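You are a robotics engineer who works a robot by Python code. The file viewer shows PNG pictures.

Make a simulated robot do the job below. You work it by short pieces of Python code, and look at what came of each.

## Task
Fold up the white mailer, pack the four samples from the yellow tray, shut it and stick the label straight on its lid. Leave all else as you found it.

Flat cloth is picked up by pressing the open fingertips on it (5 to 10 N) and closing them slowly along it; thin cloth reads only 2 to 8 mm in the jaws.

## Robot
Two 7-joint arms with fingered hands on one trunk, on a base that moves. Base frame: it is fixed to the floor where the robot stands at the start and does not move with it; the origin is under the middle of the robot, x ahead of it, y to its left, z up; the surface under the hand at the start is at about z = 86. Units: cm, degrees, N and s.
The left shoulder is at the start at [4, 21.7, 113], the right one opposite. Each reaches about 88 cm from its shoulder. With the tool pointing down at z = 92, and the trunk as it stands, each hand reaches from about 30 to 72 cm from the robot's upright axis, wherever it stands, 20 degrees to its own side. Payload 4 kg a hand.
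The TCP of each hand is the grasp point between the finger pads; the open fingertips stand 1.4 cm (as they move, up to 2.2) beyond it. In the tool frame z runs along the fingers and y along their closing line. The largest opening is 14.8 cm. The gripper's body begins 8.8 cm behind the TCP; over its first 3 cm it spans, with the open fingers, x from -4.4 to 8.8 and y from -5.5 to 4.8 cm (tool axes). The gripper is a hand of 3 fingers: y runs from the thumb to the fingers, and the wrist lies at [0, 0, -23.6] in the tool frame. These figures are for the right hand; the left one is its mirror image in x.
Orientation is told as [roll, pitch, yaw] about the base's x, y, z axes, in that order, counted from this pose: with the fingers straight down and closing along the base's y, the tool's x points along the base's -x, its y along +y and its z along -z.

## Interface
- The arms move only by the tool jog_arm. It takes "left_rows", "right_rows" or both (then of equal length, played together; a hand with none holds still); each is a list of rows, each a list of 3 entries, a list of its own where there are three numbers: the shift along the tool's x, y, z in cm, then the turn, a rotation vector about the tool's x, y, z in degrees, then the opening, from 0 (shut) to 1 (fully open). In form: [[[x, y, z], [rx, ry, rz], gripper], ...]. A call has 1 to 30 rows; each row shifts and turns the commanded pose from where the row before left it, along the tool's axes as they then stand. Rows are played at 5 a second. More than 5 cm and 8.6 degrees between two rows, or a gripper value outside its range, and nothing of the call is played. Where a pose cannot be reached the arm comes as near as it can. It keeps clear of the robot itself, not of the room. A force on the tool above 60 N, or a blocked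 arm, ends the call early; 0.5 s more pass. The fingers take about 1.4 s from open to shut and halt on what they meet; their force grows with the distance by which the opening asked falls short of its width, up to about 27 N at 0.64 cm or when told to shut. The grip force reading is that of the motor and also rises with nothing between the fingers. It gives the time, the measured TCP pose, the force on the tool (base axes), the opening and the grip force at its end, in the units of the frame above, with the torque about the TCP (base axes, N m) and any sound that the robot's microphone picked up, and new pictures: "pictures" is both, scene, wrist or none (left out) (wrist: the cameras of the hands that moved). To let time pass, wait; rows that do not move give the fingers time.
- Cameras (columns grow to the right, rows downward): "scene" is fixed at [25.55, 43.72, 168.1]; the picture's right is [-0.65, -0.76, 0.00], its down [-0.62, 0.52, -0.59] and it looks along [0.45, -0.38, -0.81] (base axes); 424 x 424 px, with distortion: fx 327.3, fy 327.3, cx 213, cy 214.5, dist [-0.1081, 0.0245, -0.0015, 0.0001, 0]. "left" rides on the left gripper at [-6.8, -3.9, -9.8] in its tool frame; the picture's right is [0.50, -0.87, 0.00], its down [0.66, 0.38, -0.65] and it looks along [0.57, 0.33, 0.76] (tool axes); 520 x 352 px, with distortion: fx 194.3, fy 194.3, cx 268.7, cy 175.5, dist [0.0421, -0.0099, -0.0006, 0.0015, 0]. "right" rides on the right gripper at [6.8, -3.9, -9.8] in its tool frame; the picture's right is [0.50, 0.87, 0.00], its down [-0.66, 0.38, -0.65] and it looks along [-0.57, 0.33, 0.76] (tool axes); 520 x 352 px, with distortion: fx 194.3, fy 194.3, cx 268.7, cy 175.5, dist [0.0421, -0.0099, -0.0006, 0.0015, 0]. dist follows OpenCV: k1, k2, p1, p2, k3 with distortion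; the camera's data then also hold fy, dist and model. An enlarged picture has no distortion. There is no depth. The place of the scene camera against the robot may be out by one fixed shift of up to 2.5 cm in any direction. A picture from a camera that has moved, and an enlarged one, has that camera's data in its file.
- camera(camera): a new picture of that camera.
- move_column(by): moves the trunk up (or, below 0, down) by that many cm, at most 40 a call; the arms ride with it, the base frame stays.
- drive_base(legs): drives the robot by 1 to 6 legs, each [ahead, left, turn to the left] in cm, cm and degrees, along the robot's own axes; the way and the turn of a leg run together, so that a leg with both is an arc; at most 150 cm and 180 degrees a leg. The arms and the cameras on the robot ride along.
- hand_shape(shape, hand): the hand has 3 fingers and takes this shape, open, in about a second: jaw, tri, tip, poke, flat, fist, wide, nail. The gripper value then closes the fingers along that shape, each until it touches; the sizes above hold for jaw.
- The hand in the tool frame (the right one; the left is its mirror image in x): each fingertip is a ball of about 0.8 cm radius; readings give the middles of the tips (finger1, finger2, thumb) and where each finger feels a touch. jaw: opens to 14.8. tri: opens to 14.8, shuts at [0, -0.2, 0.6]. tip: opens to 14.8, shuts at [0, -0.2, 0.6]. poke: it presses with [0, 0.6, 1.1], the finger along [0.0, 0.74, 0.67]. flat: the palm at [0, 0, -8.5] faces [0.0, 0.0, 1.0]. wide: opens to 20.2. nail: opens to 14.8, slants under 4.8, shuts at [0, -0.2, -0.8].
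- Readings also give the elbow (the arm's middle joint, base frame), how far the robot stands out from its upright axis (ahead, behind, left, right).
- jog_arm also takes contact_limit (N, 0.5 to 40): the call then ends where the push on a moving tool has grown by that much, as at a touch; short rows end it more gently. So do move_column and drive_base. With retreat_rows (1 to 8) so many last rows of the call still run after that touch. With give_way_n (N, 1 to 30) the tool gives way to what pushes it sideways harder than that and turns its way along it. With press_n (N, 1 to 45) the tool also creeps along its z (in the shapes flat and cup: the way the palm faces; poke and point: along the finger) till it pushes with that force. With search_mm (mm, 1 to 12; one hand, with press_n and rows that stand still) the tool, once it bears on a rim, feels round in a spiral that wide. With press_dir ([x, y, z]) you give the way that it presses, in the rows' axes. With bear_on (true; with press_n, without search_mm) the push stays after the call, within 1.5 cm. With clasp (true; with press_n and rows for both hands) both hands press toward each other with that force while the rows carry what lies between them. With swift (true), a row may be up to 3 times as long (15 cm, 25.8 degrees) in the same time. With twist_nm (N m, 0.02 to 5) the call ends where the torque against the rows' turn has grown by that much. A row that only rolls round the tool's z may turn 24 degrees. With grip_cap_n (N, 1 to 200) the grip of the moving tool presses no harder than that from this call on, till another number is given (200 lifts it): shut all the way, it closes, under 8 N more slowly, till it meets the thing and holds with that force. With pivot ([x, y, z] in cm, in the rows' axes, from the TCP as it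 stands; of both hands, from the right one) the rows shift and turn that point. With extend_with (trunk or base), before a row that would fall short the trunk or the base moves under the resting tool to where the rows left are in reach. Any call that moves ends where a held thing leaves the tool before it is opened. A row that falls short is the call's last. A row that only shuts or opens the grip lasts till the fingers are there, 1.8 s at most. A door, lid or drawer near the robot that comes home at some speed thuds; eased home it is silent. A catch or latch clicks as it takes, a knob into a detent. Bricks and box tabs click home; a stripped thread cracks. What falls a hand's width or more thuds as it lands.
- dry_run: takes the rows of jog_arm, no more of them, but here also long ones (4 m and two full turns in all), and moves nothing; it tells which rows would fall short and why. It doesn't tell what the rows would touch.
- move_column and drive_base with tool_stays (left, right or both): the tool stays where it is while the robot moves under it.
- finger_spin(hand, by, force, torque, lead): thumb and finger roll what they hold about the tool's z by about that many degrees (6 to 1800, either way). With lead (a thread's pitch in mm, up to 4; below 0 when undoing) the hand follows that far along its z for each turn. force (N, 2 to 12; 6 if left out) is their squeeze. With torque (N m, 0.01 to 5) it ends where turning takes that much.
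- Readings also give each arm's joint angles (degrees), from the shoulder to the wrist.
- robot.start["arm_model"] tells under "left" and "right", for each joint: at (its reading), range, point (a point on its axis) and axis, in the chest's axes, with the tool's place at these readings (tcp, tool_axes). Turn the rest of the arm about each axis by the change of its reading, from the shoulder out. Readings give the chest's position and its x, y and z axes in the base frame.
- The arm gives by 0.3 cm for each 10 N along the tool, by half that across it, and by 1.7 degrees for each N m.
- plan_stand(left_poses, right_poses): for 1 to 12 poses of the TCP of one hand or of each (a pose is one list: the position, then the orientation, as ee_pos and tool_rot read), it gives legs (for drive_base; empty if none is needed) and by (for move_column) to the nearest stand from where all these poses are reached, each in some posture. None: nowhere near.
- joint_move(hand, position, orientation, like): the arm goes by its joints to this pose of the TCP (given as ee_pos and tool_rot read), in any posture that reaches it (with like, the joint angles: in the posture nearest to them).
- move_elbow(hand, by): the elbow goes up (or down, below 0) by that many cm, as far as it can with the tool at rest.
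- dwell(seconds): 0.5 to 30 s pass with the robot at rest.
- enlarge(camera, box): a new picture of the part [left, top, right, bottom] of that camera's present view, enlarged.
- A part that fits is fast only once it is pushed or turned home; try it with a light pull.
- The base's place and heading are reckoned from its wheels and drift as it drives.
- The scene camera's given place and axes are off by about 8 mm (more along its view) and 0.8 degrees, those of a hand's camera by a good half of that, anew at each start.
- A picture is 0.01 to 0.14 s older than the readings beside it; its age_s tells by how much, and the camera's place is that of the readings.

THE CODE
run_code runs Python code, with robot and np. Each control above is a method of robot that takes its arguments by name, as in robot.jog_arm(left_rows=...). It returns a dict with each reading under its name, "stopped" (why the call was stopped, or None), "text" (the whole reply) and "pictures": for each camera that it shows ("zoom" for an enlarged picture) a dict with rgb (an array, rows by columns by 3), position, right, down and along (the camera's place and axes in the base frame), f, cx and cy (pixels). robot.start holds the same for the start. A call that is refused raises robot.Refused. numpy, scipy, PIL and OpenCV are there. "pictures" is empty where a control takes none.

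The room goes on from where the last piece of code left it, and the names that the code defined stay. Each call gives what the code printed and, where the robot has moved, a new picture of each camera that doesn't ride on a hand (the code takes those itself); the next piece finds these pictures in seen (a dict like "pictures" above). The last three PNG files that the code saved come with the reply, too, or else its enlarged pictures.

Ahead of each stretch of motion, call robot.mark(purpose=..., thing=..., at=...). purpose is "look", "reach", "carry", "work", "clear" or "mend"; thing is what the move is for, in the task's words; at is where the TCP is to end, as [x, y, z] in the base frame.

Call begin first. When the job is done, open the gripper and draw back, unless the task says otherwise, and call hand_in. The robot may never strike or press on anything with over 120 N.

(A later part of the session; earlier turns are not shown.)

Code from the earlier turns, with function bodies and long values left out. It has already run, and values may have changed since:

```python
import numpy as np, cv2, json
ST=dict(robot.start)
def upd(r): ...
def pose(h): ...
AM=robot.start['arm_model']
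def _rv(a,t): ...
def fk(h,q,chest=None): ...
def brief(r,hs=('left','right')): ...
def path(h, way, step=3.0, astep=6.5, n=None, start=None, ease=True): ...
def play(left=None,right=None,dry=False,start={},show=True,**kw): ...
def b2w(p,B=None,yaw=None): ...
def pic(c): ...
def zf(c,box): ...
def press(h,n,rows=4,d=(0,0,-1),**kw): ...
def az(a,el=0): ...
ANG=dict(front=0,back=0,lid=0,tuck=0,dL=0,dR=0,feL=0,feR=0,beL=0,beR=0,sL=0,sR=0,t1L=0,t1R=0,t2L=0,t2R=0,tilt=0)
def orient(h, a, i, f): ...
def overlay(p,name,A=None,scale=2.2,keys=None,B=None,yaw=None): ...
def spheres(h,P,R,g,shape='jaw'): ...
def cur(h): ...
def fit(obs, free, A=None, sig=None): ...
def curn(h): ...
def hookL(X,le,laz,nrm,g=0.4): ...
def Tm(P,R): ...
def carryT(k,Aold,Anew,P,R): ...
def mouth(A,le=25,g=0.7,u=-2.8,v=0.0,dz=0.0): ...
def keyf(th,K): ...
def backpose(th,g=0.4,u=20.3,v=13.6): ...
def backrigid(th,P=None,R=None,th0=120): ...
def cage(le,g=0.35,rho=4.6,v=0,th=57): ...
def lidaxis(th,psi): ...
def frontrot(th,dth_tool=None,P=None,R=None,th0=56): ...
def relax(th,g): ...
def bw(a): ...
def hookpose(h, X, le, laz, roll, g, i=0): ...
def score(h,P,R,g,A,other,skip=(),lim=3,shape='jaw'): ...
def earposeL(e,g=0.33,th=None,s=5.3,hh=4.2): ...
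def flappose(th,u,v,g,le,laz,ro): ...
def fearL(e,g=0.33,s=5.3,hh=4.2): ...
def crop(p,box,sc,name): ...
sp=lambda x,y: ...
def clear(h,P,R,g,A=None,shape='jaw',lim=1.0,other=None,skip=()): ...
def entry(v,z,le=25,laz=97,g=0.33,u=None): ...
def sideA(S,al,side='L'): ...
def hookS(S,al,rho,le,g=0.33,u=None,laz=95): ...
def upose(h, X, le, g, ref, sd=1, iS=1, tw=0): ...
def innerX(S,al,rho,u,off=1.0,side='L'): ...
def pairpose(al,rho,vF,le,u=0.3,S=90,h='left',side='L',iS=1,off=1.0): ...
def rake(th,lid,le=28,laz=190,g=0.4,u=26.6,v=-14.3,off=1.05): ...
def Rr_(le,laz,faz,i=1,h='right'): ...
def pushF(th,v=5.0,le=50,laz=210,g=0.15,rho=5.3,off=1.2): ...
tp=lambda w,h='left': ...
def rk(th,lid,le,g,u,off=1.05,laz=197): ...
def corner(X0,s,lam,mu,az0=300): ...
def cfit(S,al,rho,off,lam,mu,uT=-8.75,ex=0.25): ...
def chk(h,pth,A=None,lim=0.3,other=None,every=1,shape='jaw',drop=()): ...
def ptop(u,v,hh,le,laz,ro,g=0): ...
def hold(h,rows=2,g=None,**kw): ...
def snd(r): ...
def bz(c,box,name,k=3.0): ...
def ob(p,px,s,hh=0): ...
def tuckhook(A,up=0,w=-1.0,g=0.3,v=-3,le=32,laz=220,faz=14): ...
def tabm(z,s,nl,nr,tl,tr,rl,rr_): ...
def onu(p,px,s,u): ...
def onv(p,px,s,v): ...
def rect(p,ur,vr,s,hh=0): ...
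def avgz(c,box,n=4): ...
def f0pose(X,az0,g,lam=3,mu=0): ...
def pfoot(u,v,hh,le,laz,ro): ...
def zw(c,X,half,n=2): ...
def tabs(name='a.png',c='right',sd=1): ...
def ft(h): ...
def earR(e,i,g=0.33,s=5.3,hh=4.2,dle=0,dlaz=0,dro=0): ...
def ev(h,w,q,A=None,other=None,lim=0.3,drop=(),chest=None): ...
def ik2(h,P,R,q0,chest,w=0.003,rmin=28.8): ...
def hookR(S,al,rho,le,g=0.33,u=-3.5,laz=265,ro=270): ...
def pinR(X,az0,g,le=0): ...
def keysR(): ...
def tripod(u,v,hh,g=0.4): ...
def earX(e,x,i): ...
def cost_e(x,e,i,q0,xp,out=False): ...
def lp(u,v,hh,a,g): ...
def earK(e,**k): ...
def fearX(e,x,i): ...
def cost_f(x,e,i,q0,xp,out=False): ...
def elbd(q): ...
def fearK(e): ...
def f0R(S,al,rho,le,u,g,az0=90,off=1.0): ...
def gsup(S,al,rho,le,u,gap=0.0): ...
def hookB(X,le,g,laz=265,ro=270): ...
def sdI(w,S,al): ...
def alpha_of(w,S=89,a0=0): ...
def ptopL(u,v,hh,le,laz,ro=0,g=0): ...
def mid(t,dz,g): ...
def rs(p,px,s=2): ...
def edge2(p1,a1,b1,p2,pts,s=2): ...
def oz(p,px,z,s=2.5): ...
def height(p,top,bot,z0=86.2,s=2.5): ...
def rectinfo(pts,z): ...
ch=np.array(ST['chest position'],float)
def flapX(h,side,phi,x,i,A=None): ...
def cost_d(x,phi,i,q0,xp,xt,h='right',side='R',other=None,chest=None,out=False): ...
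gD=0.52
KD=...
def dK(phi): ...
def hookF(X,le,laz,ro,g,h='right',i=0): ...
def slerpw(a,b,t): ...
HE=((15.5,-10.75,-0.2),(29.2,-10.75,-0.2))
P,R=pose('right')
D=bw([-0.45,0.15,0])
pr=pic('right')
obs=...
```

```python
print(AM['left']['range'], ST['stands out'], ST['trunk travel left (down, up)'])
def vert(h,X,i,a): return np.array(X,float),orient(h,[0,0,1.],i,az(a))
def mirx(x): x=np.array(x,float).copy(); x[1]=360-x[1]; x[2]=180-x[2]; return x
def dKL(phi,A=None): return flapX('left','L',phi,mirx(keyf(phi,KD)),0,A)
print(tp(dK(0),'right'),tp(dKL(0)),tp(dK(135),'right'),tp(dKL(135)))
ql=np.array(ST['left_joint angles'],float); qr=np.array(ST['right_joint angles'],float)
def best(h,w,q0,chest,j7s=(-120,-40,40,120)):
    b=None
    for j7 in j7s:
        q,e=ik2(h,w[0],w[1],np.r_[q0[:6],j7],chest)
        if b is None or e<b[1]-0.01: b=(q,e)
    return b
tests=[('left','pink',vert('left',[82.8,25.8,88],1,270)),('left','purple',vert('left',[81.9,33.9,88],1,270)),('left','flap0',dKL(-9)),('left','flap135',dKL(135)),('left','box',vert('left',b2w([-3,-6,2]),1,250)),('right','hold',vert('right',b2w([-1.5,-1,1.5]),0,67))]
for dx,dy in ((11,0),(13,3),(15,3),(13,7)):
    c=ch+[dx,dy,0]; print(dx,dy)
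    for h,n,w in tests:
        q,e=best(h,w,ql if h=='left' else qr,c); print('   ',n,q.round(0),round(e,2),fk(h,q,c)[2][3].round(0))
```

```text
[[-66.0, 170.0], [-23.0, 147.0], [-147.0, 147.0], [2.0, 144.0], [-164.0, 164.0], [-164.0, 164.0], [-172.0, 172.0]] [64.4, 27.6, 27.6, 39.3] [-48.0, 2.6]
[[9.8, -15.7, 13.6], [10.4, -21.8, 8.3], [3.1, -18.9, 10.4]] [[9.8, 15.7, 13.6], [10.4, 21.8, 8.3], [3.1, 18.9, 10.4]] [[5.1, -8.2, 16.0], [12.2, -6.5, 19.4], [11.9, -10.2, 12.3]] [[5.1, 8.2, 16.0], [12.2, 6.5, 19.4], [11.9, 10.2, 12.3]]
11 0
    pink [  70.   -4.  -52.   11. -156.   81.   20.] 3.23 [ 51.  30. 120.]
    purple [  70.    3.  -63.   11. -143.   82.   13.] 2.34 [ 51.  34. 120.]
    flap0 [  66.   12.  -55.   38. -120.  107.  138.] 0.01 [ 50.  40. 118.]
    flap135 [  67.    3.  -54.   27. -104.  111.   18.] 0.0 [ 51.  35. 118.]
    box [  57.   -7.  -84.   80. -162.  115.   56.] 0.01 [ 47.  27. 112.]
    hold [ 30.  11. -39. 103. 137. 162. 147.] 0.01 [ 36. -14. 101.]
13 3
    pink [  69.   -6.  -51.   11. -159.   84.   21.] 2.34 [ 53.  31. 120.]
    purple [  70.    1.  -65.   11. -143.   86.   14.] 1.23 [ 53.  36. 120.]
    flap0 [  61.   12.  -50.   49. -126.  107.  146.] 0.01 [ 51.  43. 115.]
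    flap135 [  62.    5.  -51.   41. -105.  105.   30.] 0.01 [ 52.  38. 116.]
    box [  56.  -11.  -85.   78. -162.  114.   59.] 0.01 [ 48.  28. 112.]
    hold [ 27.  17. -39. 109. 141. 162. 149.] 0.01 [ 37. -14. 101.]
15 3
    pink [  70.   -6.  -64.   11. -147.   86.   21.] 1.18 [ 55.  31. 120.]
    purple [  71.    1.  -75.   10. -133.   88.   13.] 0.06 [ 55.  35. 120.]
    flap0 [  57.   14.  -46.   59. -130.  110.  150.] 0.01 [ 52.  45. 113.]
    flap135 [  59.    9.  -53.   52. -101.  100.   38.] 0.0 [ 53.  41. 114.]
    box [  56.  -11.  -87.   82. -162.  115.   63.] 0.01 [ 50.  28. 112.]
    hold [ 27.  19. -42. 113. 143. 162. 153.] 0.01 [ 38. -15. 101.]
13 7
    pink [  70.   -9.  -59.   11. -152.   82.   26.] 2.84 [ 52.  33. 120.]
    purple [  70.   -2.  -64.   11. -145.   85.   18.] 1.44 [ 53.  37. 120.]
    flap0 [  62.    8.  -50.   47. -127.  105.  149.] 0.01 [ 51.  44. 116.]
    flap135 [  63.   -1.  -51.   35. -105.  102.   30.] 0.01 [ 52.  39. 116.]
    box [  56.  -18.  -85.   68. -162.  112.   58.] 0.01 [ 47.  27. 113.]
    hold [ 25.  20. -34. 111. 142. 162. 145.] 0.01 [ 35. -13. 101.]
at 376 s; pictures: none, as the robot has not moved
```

```python
ch=np.array([*ST['chest position'],-5.4]); ANG.update(back=93,lid=-5.5)
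P,R=pose('right'); OH=curn('left')
def dKw(phi,w): x=np.array(keyf(phi,KD)); x[5]=w; return flapX('right','R',phi,x,0)
def rel(phi,w,ro):
    x=np.array(keyf(phi,KD)); x[5]=w; x[2]=ro; return flapX('right','R',phi,x,0)
wW=hookF([-3.5,-14.2,16.5],40,266,5,0.48)
way=[(P+bw([0.5,-0.3,0]),R,0.3),rel(132,4.3,0),rel(108,4.4,0),rel(85,4.4,0),hookF([1.5,-14.3,16.2],48,266,3,0.5),wW]
pth=path('right',way,step=1.3); print(len(pth)); 
for i,w in enumerate(pth): print(i,round(w[2],2),tp(w,'right')[0],(w[0]-23.6*w[1][:,2]).round(0),{k:v for k,v in clear('right',*w,A={'dR':95},lim=0.6,other=OH).items()})
r=play(right=pth,dry=True)
```

```text
16
0 0.1 [6.9, -6.9, 15.9] [ 54. -25. 113.] {'tip0-lid': 0.0, 'tip1-lid': 0.4, 'tip2-lid': 0.4, 'f0-dR': -0.6}
1 0.21 [6.2, -7.0, 15.9] [ 54. -25. 113.] {'f0-dR': -0.7}
2 0.33 [5.4, -7.3, 15.9] [ 54. -26. 113.] {'f0-dR': -0.8}
3 0.47 [4.3, -8.2, 15.9] [ 53. -26. 113.] {'f0-dR': -0.6}
4 0.52 [3.6, -9.2, 15.8] [ 52. -27. 114.] {'f0-dR': -0.7, 'tip0-dR': 0.2}
5 0.52 [3.3, -10.2, 15.7] [ 51. -27. 114.] {'f0-dR': -0.2, 'tip0-dR': -0.8}
6 0.52 [3.4, -11.4, 15.2] [ 51. -27. 115.] {'tip0-dR': 0.1}
7 0.52 [3.3, -12.4, 15.1] [ 50. -28. 116.] {}
8 0.51 [2.6, -13.5, 15.7] [ 50. -28. 117.] {}
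9 0.5 [1.6, -14.2, 16.2] [ 49. -28. 118.] {}
10 0.5 [0.7, -14.6, 16.3] [ 48. -27. 119.] {}
11 0.49 [-0.3, -14.7, 16.4] [ 47. -26. 120.] {}
12 0.49 [-1.2, -14.7, 16.4] [ 46. -26. 120.] {}
13 0.49 [-2.0, -14.6, 16.5] [ 46. -25. 120.] {}
14 0.48 [-2.7, -14.5, 16.5] [ 45. -24. 121.] {}
15 0.48 [-3.5, -14.2, 16.5] [ 45. -23. 121.] {}
every row is in reach
right fingertips at the last pose, as now bent (base frame): [[50.0, -8.8, 102.9], [52.2, -8.8, 102.9], [51.9, -9.7, 102.4]]
at 376 s; pictures: scene
```

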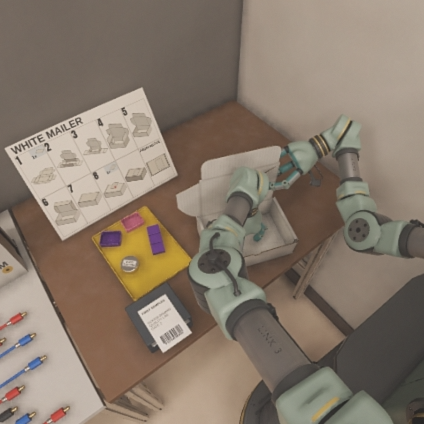

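```python
wW=hookF([-7.0,-13.0,16.5],32,266,3,0.48); way[-1]=wW
pth=path('right',way,step=1.5); chk('right',pth[7:],A={'dR':95},lim=0.6,other=OH)
r=play(right=pth,dry=True)
if 'every row' in r['text']:
    robot.mark(purpose='clear',thing='right dust flap of the white mailer',at=wW[0].round(1).tolist())
    r=play(right=pth,grip_cap_n=200); print(ft('right'))
    z=zf('scene',[160,90,360,290]); overlay(z,'o.png',A={'dR':95}); pr=pic('right'); overlay(pr,'r.png',scale=2,A={'dR':95}); pl=pic('left'); overlay(pl,'l.png',scale=2,A={'dR':95})
```

```text
7 {'tip1-dR': 0.5}
8 {'f1-dR': 0.4, 'tip1-dR': 0.3}
every row is in reach
right fingertips at the last pose, as now bent (base frame): [[47.3, -6.2, 103.0], [49.4, -6.2, 102.9], [49.2, -7.1, 102.6]]
t 380.3 stopped: None
  right [48.92, -7.18, 103.08] [29.0, -14.2, -3.7] F [-1.4, -0.5, -0.1] gap 7.19 grip 0.1 q [33.1, 15.0, -3.9, 111.5, 157.7, 165.3, 42.9] elbow [23.83, -19.6, 103.12]
  > left_still pressing with: 25
  > left_touch: [[-3.89, 2.14, 1.44], [3.89, 2.1, 1.51], [-0.11, -4.75, 1.51]]
  > right joints allow a turn about the tool's z of: [120.0, -220.0]
  > stops so far: 3
[[ -7.19 -12.88  16.5 ]
 [ -0.2  -10.49  18.39]
 [ -1.13 -16.81  14.38]]
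at 380 s; pictures: scene, o.png, r.png, l.png
```

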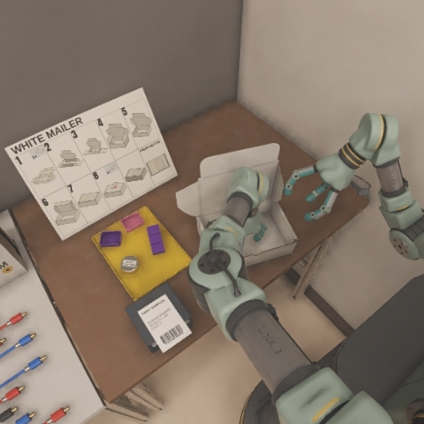

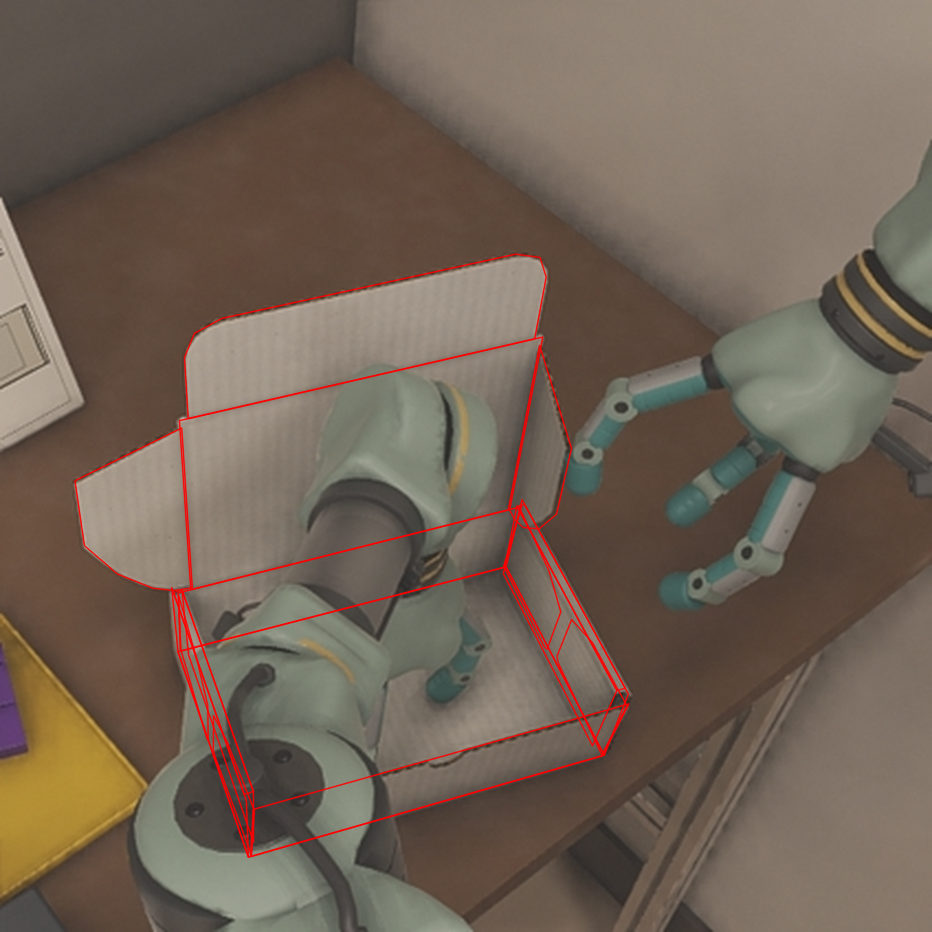

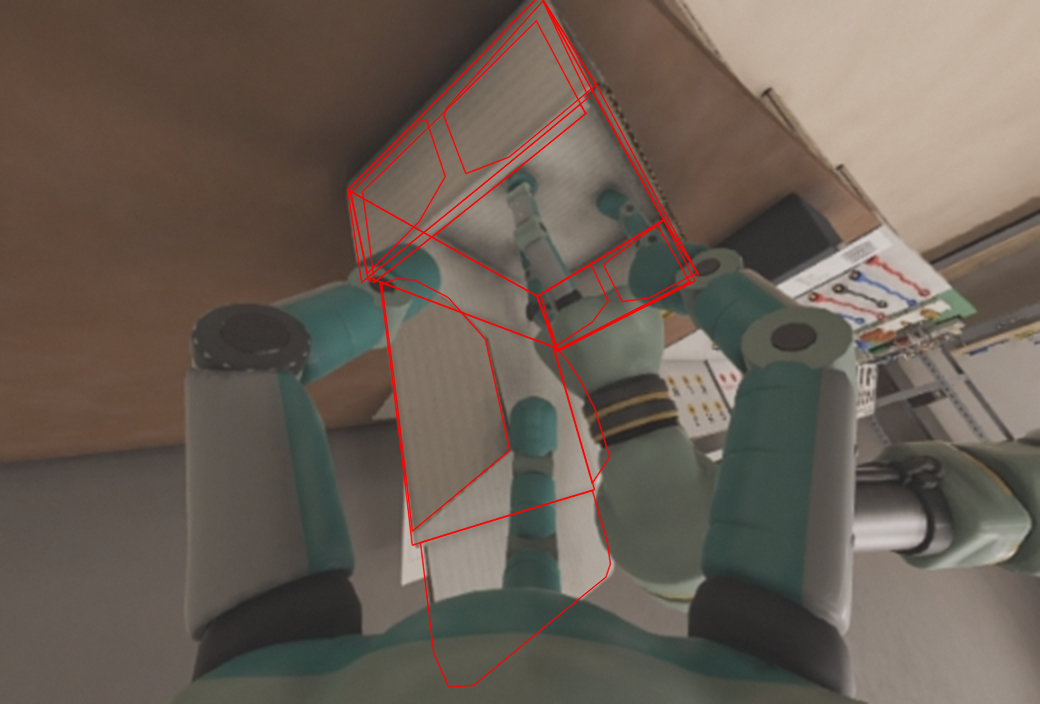

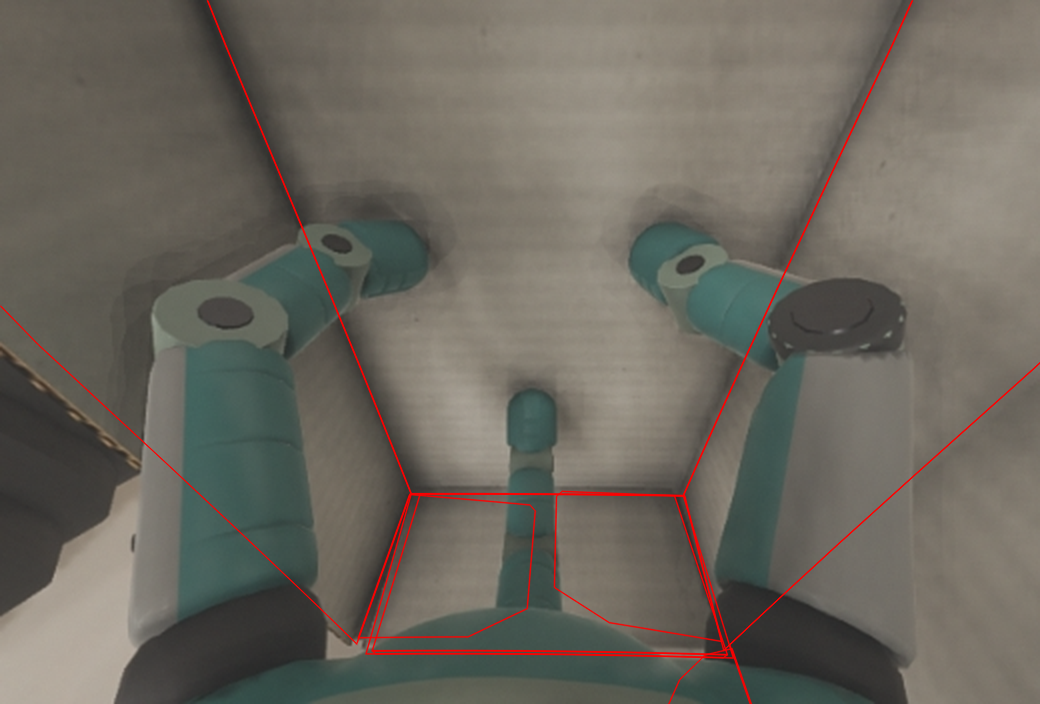

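```python
ANG['dR']=95
ql=np.array(ST['left_joint angles'],float); qr=np.array(ST['right_joint angles'],float)
def tripR(u,v,hh,g=0.47,a=180):
    Rr=orient('right',[0,0,1.],0,bw(az(a))); return b2w([u,v,hh])-Rr@[0,0,0.6],Rr,g
def stopR(le,laz,v=-4,hh=4,g=0.35,ro=270,i=1):
    a=bw(az(laz,90-le)); Rr=hookpose('right',np.zeros(3),le,laz,ro,g,i)[1]; return b2w([10,v,hh]),Rr,g
tests=[('left','pink',vert('left',[82.8,25.8,88],1,270)),('left','purple',vert('left',[81.9,33.9,88],1,270)),('left','flap0',dKL(-9)),('left','flap135',dKL(135)),('left','box',vert('left',b2w([-3,-6,2]),1,250)),('left','front',vert('left',b2w([-9,3,9]),1,250)),('right','hold',tripR(-0.3,-1,0.9)),('right','above',tripR(-1.5,-3,10)),('right','now',(*pose('right'),0.48)),('right','stop',stopR(40,320)),('right','stop',stopR(50,290))]
for dx,dy,hd in ((12,2,-20),(11,3,-23),(13,1,-15)):
    c=ch+[dx,dy,0,0]; c[3]=hd; print(dx,dy,hd)
    for h,n,w in tests:
        q,e=best(h,w,ql if h=='left' else qr,c); print('   ',n,q.round(0),round(e,2),fk(h,q,c)[2][3].round(0))
```

```text
12 2 -20
    pink [  65.   28.  -69.   41. -139.   95.   33.] 0.01 [ 58.  37. 118.]
    purple [  61.   39.  -67.   50. -138.   95.   30.] 0.01 [ 57.  44. 118.]
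    flap0 [ 56.  48. -61.  77. -98.  85. 165.] 0.01 [ 54.  51. 118.]
    flap135 [  88.   40. -126.   73. -162.  -62. -127.] 0.01 [ 59.  44. 129.]
    box [  73.   11. -104.   95. -135.   90.   93.] 0.0 [ 58.  26. 120.]
    front [  58.   27.  -76.  122. -162.  129.   73.] 0.01 [ 56.  37. 114.]
    hold [ 33.  -7. -41.  85. 135. 152.  47.] 0.0 [ 32.  -8. 102.]
    above [ 50.   4. -58.  98. 158. 162.  63.] 0.01 [ 37. -17. 109.]
    now [ 26.  13. -14. 127. 162. 162.  49.] 1.9 [ 24. -20. 100.]
    stop [ 66. -13.  38.  11. 127. 121. 126.] 1.44 [ 43. -12. 119.]
    stop [ 49. -14.  30.  44. 143. 137. 138.] 0.01 [ 39.  -9. 110.]
11 3 -23
    pink [  64.   30.  -69.   41. -138.   94.   33.] 0.01 [ 58.  37. 118.]
    purple [  61.   41.  -66.   50. -137.   94.   31.] 0.01 [ 57.  45. 118.]
    flap0 [  52.   50.  -55.   77. -100.   87.  166.] 0.01 [ 54.  51. 117.]
    flap135 [  88.   42. -126.   73. -162.  -62. -127.] 0.01 [ 59.  44. 129.]
    box [  55.   13.  -79.   95. -162.  116.   71.] 0.01 [ 54.  28. 111.]
    front [  57.   29.  -75.  122. -162.  129.   73.] 0.01 [ 56.  37. 114.]
    hold [ 35. -11. -40.  79. 136. 147.  45.] 0.01 [ 31.  -6. 103.]
    above [ 51.   1. -56.  93. 154. 162.  57.] 0.01 [ 35. -15. 109.]
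    now [ 30.  11. -15. 121. 162. 162.  45.] 1.57 [ 24. -19. 101.]
    stop [ 66. -15.  41.  11. 125. 117. 128.] 2.72 [ 41. -11. 119.]
    stop [ 56. -12.  26.  26. 156. 121. 147.] 0.03 [ 39. -12. 113.]
13 1 -15
    pink [  67.   21.  -71.   36. -139.   94.   30.] 0.0 [ 58.  36. 118.]
    purple [  63.   33.  -69.   46. -139.   95.   28.] 0.01 [ 56.  43. 118.]
    flap0 [  56.   42.  -59.   75. -103.   90.  163.] 0.01 [ 53.  50. 117.]
    flap135 [  88.   34. -125.   71. -162.  -64. -126.] 0.01 [ 59.  44. 128.]
    box [  73.    6. -105.   95. -135.   90.   92.] 0.0 [ 57.  26. 120.]
    front [  59.   23.  -78.  122. -162.  129.   71.] 0.01 [ 56.  38. 114.]
    hold [ 32.  -2. -43.  91. 135. 157.  49.] 0.0 [ 34. -10. 102.]
    above [ 50.   9. -58. 105. 161. 162.  70.] 0.01 [ 39. -19. 109.]
    now [ 22.  16. -11. 134. 162. 162.  54.] 2.29 [ 25. -21. 100.]
    stop [ 58.  -6.   0.  25. 158. 136. 125.] 0.03 [ 45. -12. 114.]
    stop [ 43. -14.  32.  59. 132. 153. 127.] 0.01 [ 40.  -7. 107.]
at 380 s; pictures: none, as the robot has not moved
```

```python
def dKL(phi,A=None,K=None): return flapX('left','L',phi,mirx(keyf(phi,KD if K is None else K)),1,A)
c=ch+[11,1,0,0]; c[3]=-18
q=ql
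wL1=hookF([-2.5,11.0,15.0],20,95,80,0.5,'left',1); wR1=tripR(-1.3,-3,9.5)
for n,w in [('L1',wL1)]+[(p,dKL(p)) for p in(-9,25,55,85,110,137)]:
    q,e=ik2('left',w[0],w[1],q,c); print(n,q.round(0),round(e,2),fk('left',q,c)[2][3].round(0),clear('left',*w,A={'dL':max(n,0) if n!='L1' else 0},lim=0.8,other=spheres('right',*tripR(-0.3,-1.5,0.9))))
for n,w in (('pink',vert('left',[82.8,25.8,88],1,270)),): print(best('left',w,ql,c))
print(best('right',wR1,qr,c),best('right',wR1,qr,ch),best('left',wL1,ql,ch))
PL,RL=pose('left'); PR,RR=pose('right'); stL=(PL-[0,0,1.2],RL,0.48)
pL=path('left',[(PL+[0,0,4],RL,0.48),hookF([-1.5,3.5,11.0],8,95,88,0.5,'left',1),wL1],start=stL,step=2.2)
pR=path('right',[hookF([-7.3,-10.5,15.5],22,266,2,0.48),wR1],n=len(pL))
for i,(a,b) in enumerate(zip(pL,pR)):
    print(i,{k:v for k,v in clear('left',*a,lim=0.6,other=spheres('right',*b)).items() if k.split('-')[1] not in('base','table')},clear('right',*b,lim=0.6))
r=play(left=pL,right=pR,dry=True)
```

```text
L1 [  71.   55.  -82.  114. -116.   84.   72.] 0.02 [ 52.  54. 124.] {}
-9 [ 62.  46. -69.  72. -92.  84.  41.] 0.0 [ 53.  49. 119.] {'tip1-dL': 0.8}
25 [ 56.  51. -65.  78. -88.  79.  34.] 0.0 [ 51.  52. 118.] {'f1-dL': 0.1, 'tip1-dL': -0.0}
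55 [ 53.  52. -63.  81. -86.  78.  19.] 0.0 [ 50.  53. 117.] {'f1-dL': 0.3, 'tip1-dL': -0.0}
85 [ 52.  48. -61.  77. -83.  79. -12.] 0.0 [ 51.  51. 116.] {'f1-dL': 0.5, 'tip1-dL': -0.0}
110 [ 54.  42. -59.  71. -82.  84. -54.] 0.0 [ 53.  47. 116.] {'tip1-dL': -0.0}
137 [ 56.  37. -58.  67. -81.  87. -78.] 0.0 [ 54.  45. 115.] {'tip1-dL': -0.0}
(array([  68.  ,   21.54,  -72.66,   27.78, -134.39,   91.1 ,   26.24]), 0.004375391283498309)
(array([ 49.54,   3.69, -55.86,  96.32, 155.27, 162.  ,  61.45]), 0.01041400505130416) (array([ 49.3 ,   1.9 , -35.49,  78.27, 138.77, 162.  ,  44.26]), 0.005572610245000783) (array([  58.01,   18.89,  -40.13,   71.07, -160.95,  129.92,   16.65]), 0.007136332980143507)
0 {} {}
1 {} {}
2 {} {}
3 {} {}
4 {} {}
5 {} {}
6 {} {}
7 {} {}
8 {} {}
9 {} {'f2-dR': 0.5}
10 {} {'f2-dR': -0.2}
11 {} {'f2-dR': -0.5}
12 {} {'f2-dR': 0.2}
13 {} {}
every row is in reach
left fingertips at the last pose, as now bent (base frame): [[55.6, 22.4, 98.0], [58.5, 15.7, 100.0], [63.1, 21.3, 97.6]]
right fingertips at the last pose, as now bent (base frame): [[50.5, 3.8, 95.7], [58.1, 4.7, 95.7], [55.1, -2.2, 95.7]]
at 380 s; pictures: scene
```

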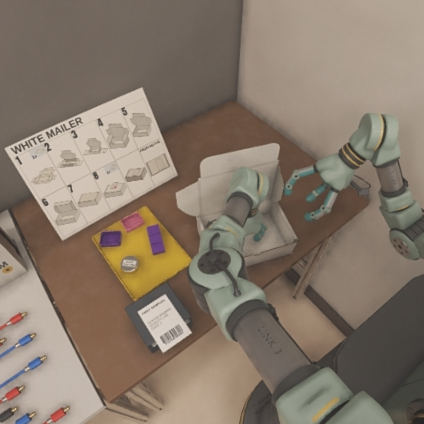

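```python
wR1=tripR(-2.0,-2.5,9.8)
pR=path('right',[hookF([-8.0,-10.0,15.5],22,266,2,0.47),tripR(-3.8,-4.3,12.5),wR1],n=len(pL))
bad=False
for i,(a,b) in enumerate(zip(pL,pR)):
    c1={k:v for k,v in clear('left',*a,lim=0.6,other=spheres('right',*b)).items() if k.split('-')[1] not in('base','table')}; c2=clear('right',*b,lim=0.6)
    if c1 or c2: print(i,c1,c2); bad=True
r=play(left=pL,right=pR,dry=True)
if not bad and 'every row' in r['text']:
    robot.mark(purpose='reach',thing='left dust flap of the white mailer',at=dKL(-9)[0].round(1).tolist())
    r=play(left=pL,right=pR,start={'left':stL[:2]})
    # leg in the robot's own axes
    dw=_rv([0,0,1],np.radians(5.4+6.3))@np.array([11,1,0]); print(dw)
    z=zf('scene',[160,90,360,290]); overlay(z,'o.png'); print(ft('left'),ft('right'))
```

```text
every row is in reach
left fingertips at the last pose, as now bent (base frame): [[55.6, 22.4, 98.0], [58.5, 15.7, 100.0], [63.1, 21.3, 97.6]]
right fingertips at the last pose, as now bent (base frame): [[50.1, 4.5, 96.0], [57.6, 5.5, 96.0], [54.7, -1.4, 96.0]]
t 384.2 stopped: None
  left [59.29, 19.95, 100.21] [12.5, 15.0, 113.9] F [-1.1, 0.1, 0.2] gap 7.29 grip 0.2 q [73.5, 29.6, -75.1, 75.9, -119.4, 98.7, 40.9] elbow [40.39, 46.87, 121.92]
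  right [54.1, 2.92, 96.66] [0.1, 0.2, 7.2] F [0.5, 0.0, 0.2] gap 7.07 grip 0.1 q [51.8, 5.3, -42.6, 81.9, 151.2, 158.0, 55.5] elbow [32.69, -13.33, 110.31]
  > left joints allow a turn about the tool's z of: [210.0, -150.0]
  > right joints allow a turn about the tool's z of: [120.0, -230.0]
  > stops so far: 3
[10.57  3.21  0.  ]
[[-8.03 16.07 13.02]
 [-2.63 10.99 14.94]
 [-0.58 18.13 12.58]] [[-6.39 -2.46  9.86]
 [ 0.1   1.2   9.86]
 [ 0.13 -6.14  9.86]]
at 384 s; pictures: scene, o.png
```

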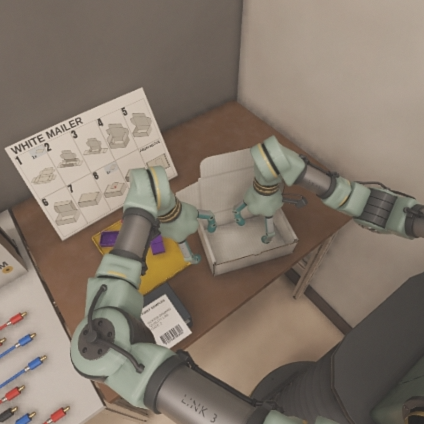

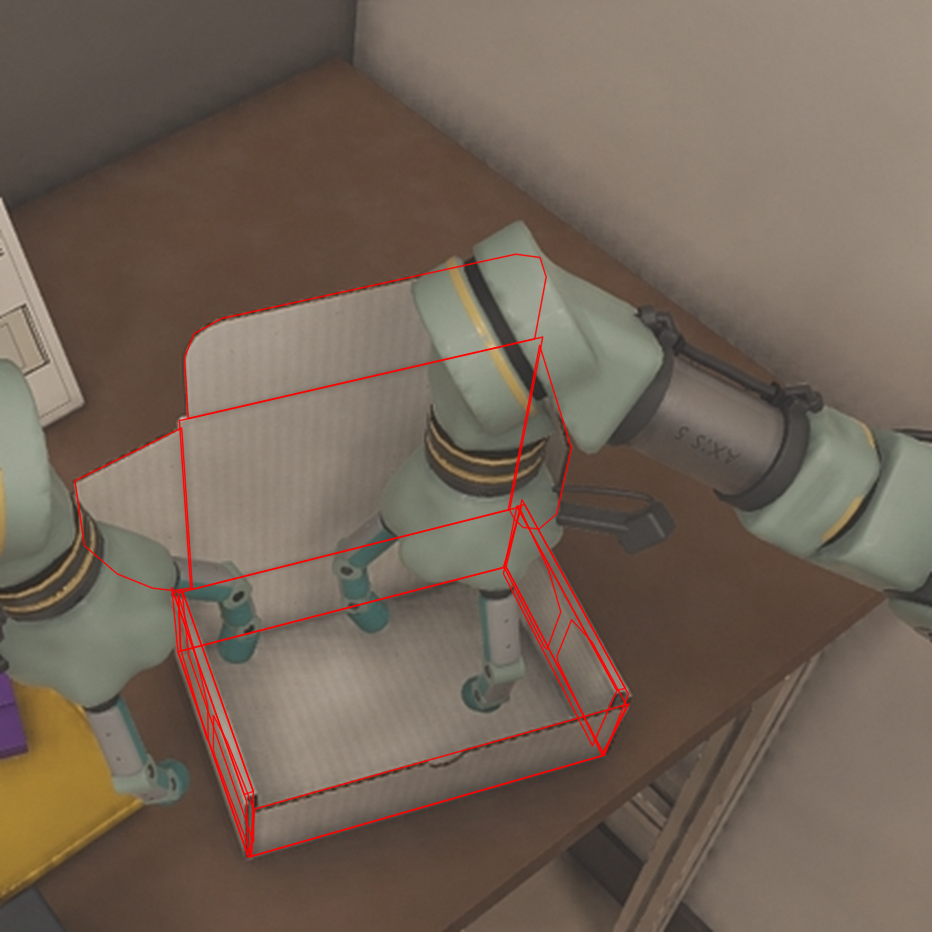

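```python
r=upd(robot.drive_base(legs=[[10.6,3.2,-12.6]],tool_stays='both')); brief(r); print(ST['robot x, y, heading'],ST['chest position'])
ch=np.array([*ST['chest position'],ST['robot x, y, heading'][2]])
z=zf('scene',[160,90,360,290]); overlay(z,'o.png'); pr=pic('right'); overlay(pr,'r.png',scale=2); pl=pic('left'); overlay(pl,'l.png',scale=2)
```

```text
t 387.5 stopped: None
  left [59.54, 19.59, 100.18] [12.6, 15.0, 113.8] F [0.1, -0.3, 0.0] gap 7.29 grip 0.0 q [60.0, 54.4, -66.0, 116.8, -124.7, 95.5, 69.2] elbow [51.95, 53.58, 120.22]
  right [54.39, 2.58, 96.57] [0.1, 0.0, 7.1] F [0.1, 1.1, 0.2] gap 7.07 grip 0.0 q [50.2, 3.6, -57.2, 99.0, 153.8, 165.4, 61.4] elbow [37.49, -16.82, 108.95]
  > stops so far: 3
[12.54, 13.89, -18.6] [13.13, 13.94, 130.97]
at 387 s; pictures: scene, o.png, r.png, l.png
```

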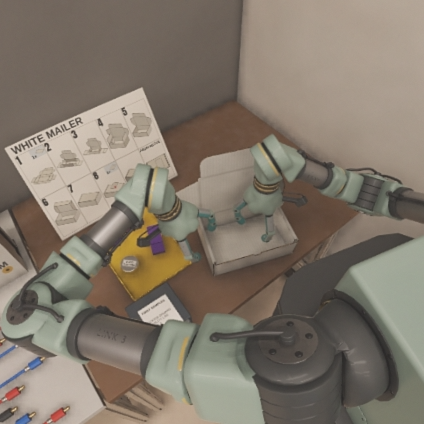

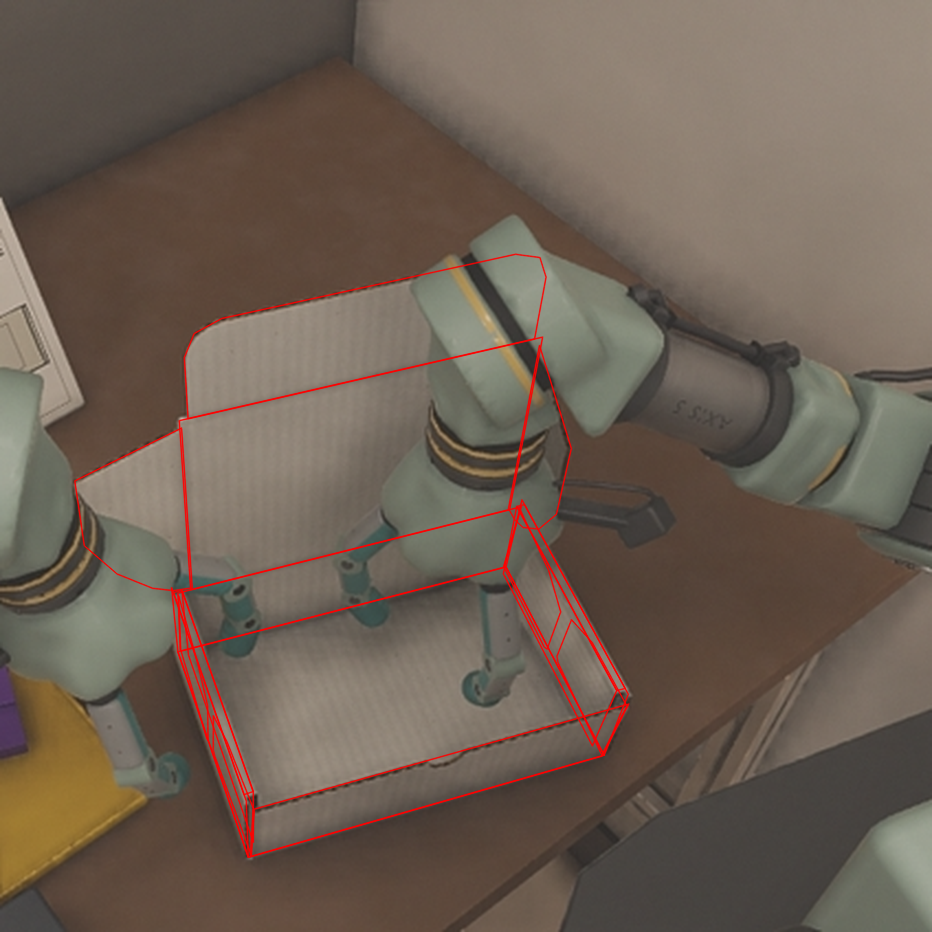

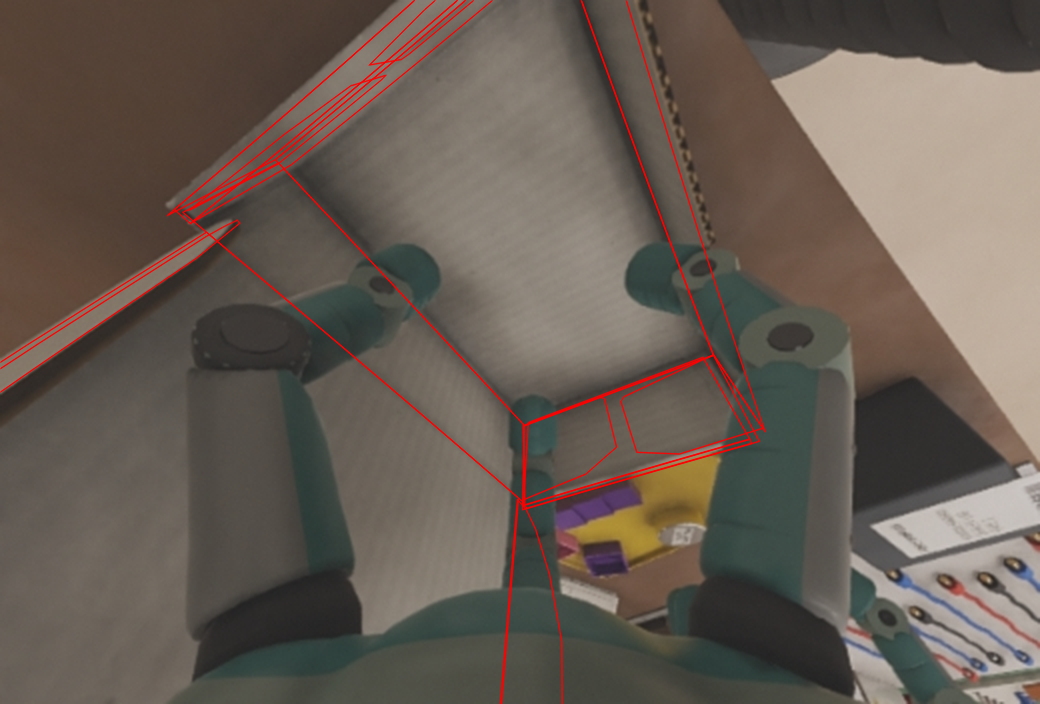

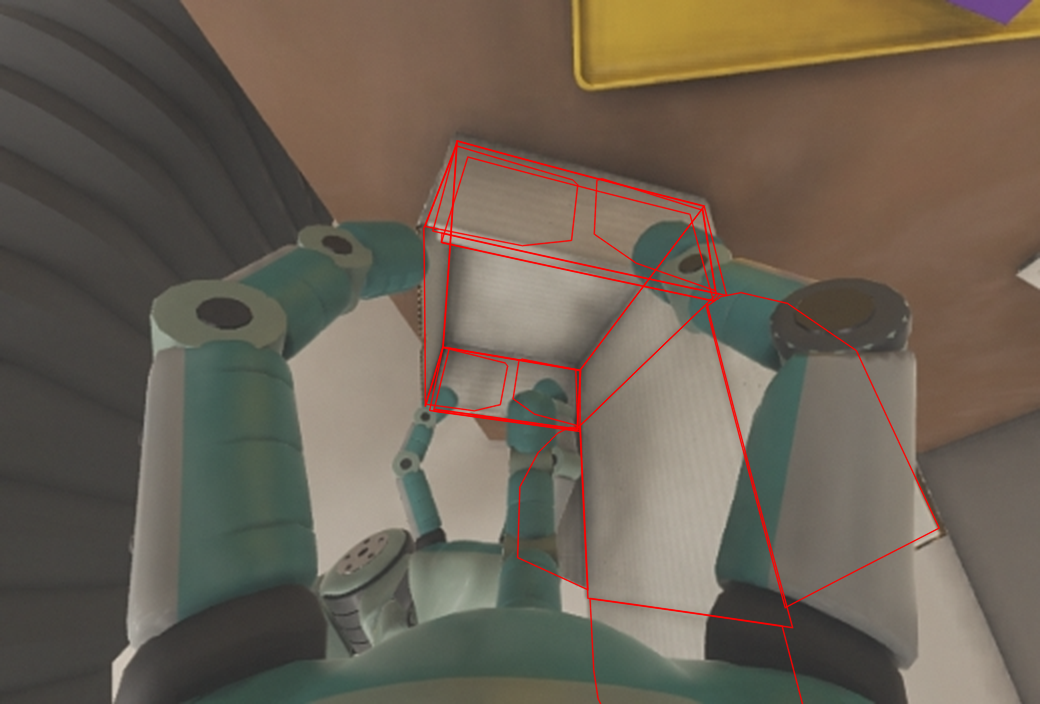

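```python
ANG['front']=85
wH=tripR(-1.5,-1.5,0.9,0.46,150); wH0=(wH[0]+[0,0,0.6],wH[1],wH[2]); OH=spheres('right',*wH); print(clear('right',*wH,lim=2))
KL=KD.copy(); KL[:,6]=[5.3,5.3,5.4,5.3,5.0,4.7,4.6]; KL[-1,0]=141
def dL(phi): return dKL(phi,K=KL)
hL=lambda X,le,laz,ro,g: hookF(X,le,laz,ro,g,'left',1)
t0=tp(dL(-9))[1]; print(t0)
wayL=[hL([1.5,15.8,14.2],30,94,74,gD),hL([t0[0]-3.4,18.6,13.8],36,94,69,gD),hL([t0[0]-1.2,18.5,13.6],38,94,68,gD),hL([t0[0]+0.1,17.3,13.6],40,94,67,gD),dL(-9)]
pL=path('left',wayL,step=1.8); n=len(pL)
pR=path('right',[tripR(-1.6,-1.8,5,0.46,155),wH0],n=n)
for i,(a,b) in enumerate(zip(pL,pR)):
    print(i,clear('left',*a,lim=0.7,other=spheres('right',*b)),{k:v for k,v in clear('right',*b,lim=0.6).items() if k.split('-')[1] not in('base','table')})
r=play(left=pL,right=pR,dry=True)
for phi in range(-9,142,15): print(phi,clear('left',*dL(phi),A={'dL':max(phi,0)},lim=0.9,other=OH))
pS=path('left',[dL(p) for p in (0,12,25,40,55,70,85,98,110,125,141)],step=1.0,astep=6.5,start=dL(-9)); print(len(pS))
r=play(left=pL[::3]+pL[-1:]+pS,dry=True)
```

```text
{'f0-base': 1.0, 'tip0-base': 0.1, 'f1-base': 1.0, 'tip1-base': 0.1, 'f2-base': 1.0, 'tip2-base': 0.1, 'f0-front': 0.6, 'tip0-front': 1.8, 'f0-table': 1.2, 'tip0-table': 0.3, 'f1-table': 1.2, 'tip1-table': 0.3, 'f2-table': 1.2, 'tip2-table': 0.3}
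[9.5, 15.6, 13.7]
0 {} {}
1 {} {}
2 {} {}
3 {} {}
4 {} {}
5 {} {}
6 {} {}
7 {} {}
8 {} {}
9 {} {}
10 {} {}
11 {} {}
12 {} {}
every row is in reach
left fingertips at the last pose, as now bent (base frame): [[67.1, 20.5, 96.8], [71.8, 15.2, 99.8], [74.5, 20.4, 94.8]]
right fingertips at the last pose, as now bent (base frame): [[52.2, 6.9, 87.7], [59.1, 4.0, 87.7], [53.2, -0.5, 87.7]]
-9 {'f1-dL': 0.9, 'tip1-dL': 0.8}
6 {'f1-dL': 0.1, 'tip1-dL': -0.0}
21 {'f1-dL': 0.1, 'tip1-dL': -0.0}
36 {'f1-dL': 0.2, 'tip1-dL': -0.0}
51 {'f1-dL': 0.2, 'tip1-dL': -0.0}
66 {'f1-dL': 0.3, 'tip1-dL': -0.0}
81 {'f1-dL': 0.4, 'tip1-dL': -0.0}
96 {'f1-dL': 0.6, 'tip1-dL': -0.0}
111 {'f1-dL': 0.8, 'tip1-dL': -0.0}
126 {'f1-dL': 0.9, 'tip1-dL': -0.0}
141 {'f1-dL': 0.9, 'tip1-dL': -0.0}
25
every row is in reach
left fingertips at the last pose, as now bent (base frame): [[70.6, 8.9, 98.8], [63.8, 9.9, 102.2], [69.3, 5.6, 105.6]]
at 387 s; pictures: scene
```

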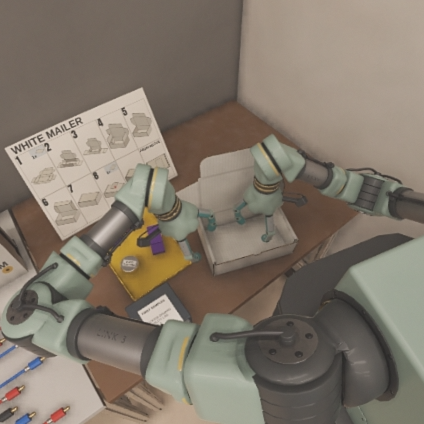

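```python
robot.mark(purpose='reach',thing='left dust flap of the white mailer',at=dL(-9)[0].round(1).tolist())
r=play(left=pL,right=pR); print(ft('left'),ft('right'))
if not r['stopped']:
    robot.mark(purpose='work',thing='white mailer, held down by its floor',at=wH[0].round(1).tolist())
    r=press('right',25,rows=6,bear_on=True); print(ft('right'))
z=zf('scene',[160,90,360,290]); overlay(z,'o.png'); pl=pic('left'); overlay(pl,'l.png',scale=2)
```

```text
t 391.2 stopped: None
  left [71.15, 19.21, 97.53] [34.9, 23.4, 131.5] F [-0.8, 0.6, -0.7] gap 7.59 grip 0.1 q [55.6, 47.2, -58.2, 76.0, -100.5, 89.2, 43.0] elbow [52.67, 49.89, 117.17]
  right [54.99, 3.48, 88.35] [-0.4, 0.1, -22.9] F [-0.3, 0.9, -0.3] gap 6.86 grip 0.0 q [35.5, -3.6, -47.2, 89.8, 139.1, 155.4, 82.1] elbow [32.46, -10.89, 102.73]
  > left joints allow a turn about the tool's z of: [210.0, -130.0]
  > right joints allow a turn about the tool's z of: [100.0, -270.0]
  > stops so far: 3
[[ 2.79 18.92 10.47]
 [ 9.48 15.71 13.72]
 [ 9.97 21.67  8.55]] [[-5.03  0.47  1.53]
 [ 2.24  0.53  1.57]
 [-1.42 -5.79  1.63]]
t 393.0 stopped: None
  right [55.15, 3.63, 87.64] [0.2, -0.1, -22.9] F [-4.3, -2.8, 26.9] gap 6.75 grip 0.1 q [34.2, -4.8, -45.1, 88.4, 138.5, 152.7, 81.7] elbow [31.95, -9.82, 102.65]
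  > left_mean force: [0.16, 0.06, -0.03]
  > right_mean force: [-1.77, -1.57, 17.94]
  > right_still pressing with: 25
  > right_touch: [[3.57, 2.2, 1.45], [-3.47, 2.09, 1.5], [0.11, -4.61, 1.53]]
  > right joints allow a turn about the tool's z of: [50.0, -270.0]
  > stops so far: 3
[[-4.97  0.6   0.95]
 [ 2.29  0.63  0.83]
 [-1.33 -5.58  0.88]]
at 393 s; pictures: scene, o.png, l.png
```

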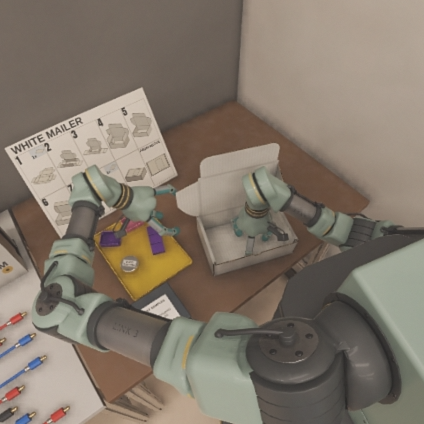

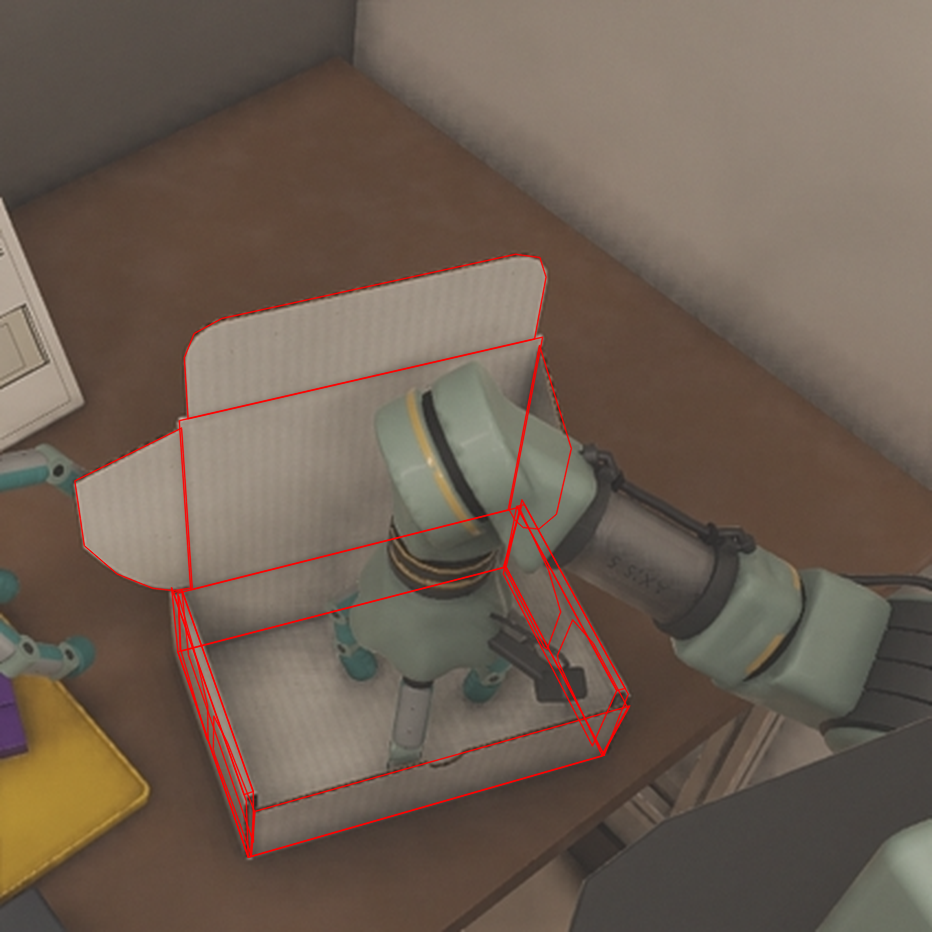

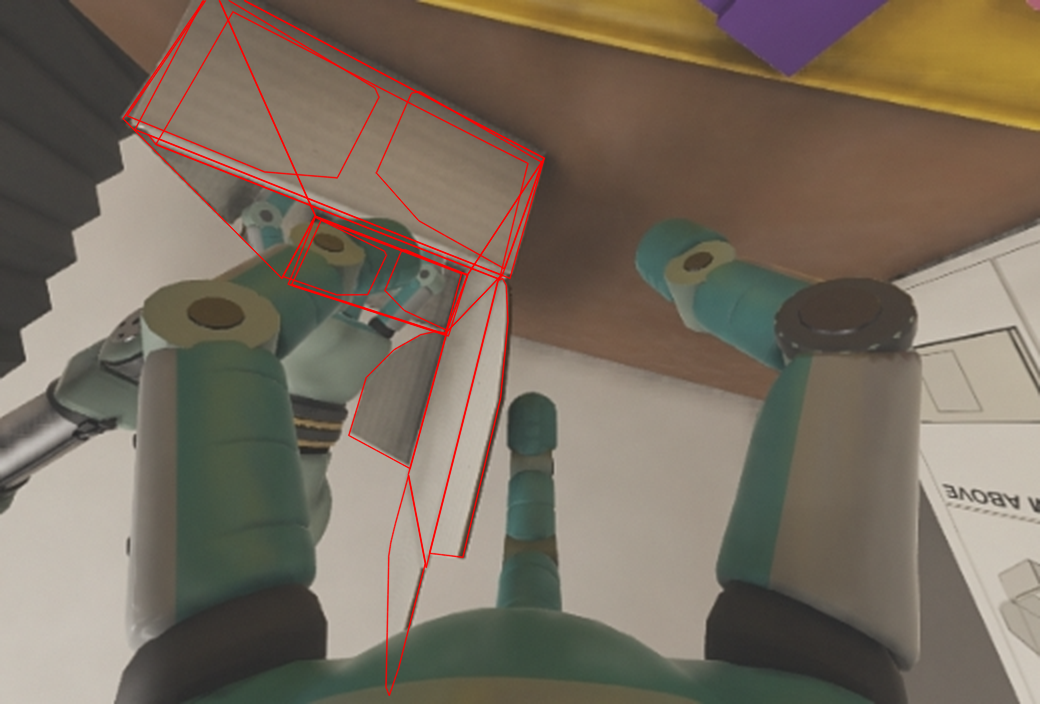

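```python
pS=path('left',[dL(p) for p in (0,12,25,40,55,70,85,98,110,125,141)],step=0.9,astep=6.5); print(len(pS))
robot.mark(purpose='work',thing='left dust flap of the white mailer',at=dL(141)[0].round(1).tolist())
r=play(left=pS,contact_limit=9); print(ft('left'))
z=zf('scene',[160,90,360,290]); overlay(z,'o.png',A={'dL':141}); pl=pic('left'); overlay(pl,'l.png',scale=2,A={'dL':141},keys=['lid','dL','back'])
```

```text
26
t 400.2 stopped: None
  left [68.14, 8.69, 102.32] [-59.3, 26.9, -8.3] F [1.2, 1.2, 0.4] gap 7.65 grip 0.0 q [52.9, 37.3, -52.4, 70.3, -85.9, 88.6, -75.9] elbow [53.51, 44.67, 114.29]
  > left_touch: [-, [3.73, 1.98, 0.95], -]
  > right_still pressing with: 25
  > right_touch: [[2.48, 1.73, 1.2], [-2.54, 1.84, 1.27], [0.19, -4.46, 1.26]]
  > left joints allow a turn about the tool's z of: [90.0, -250.0]
  > stops so far: 3
[[11.03  9.57 12.28]
 [ 4.03  7.8  15.95]
 [10.94  5.99 19.36]]
at 400 s; pictures: scene, o.png, l.png
```

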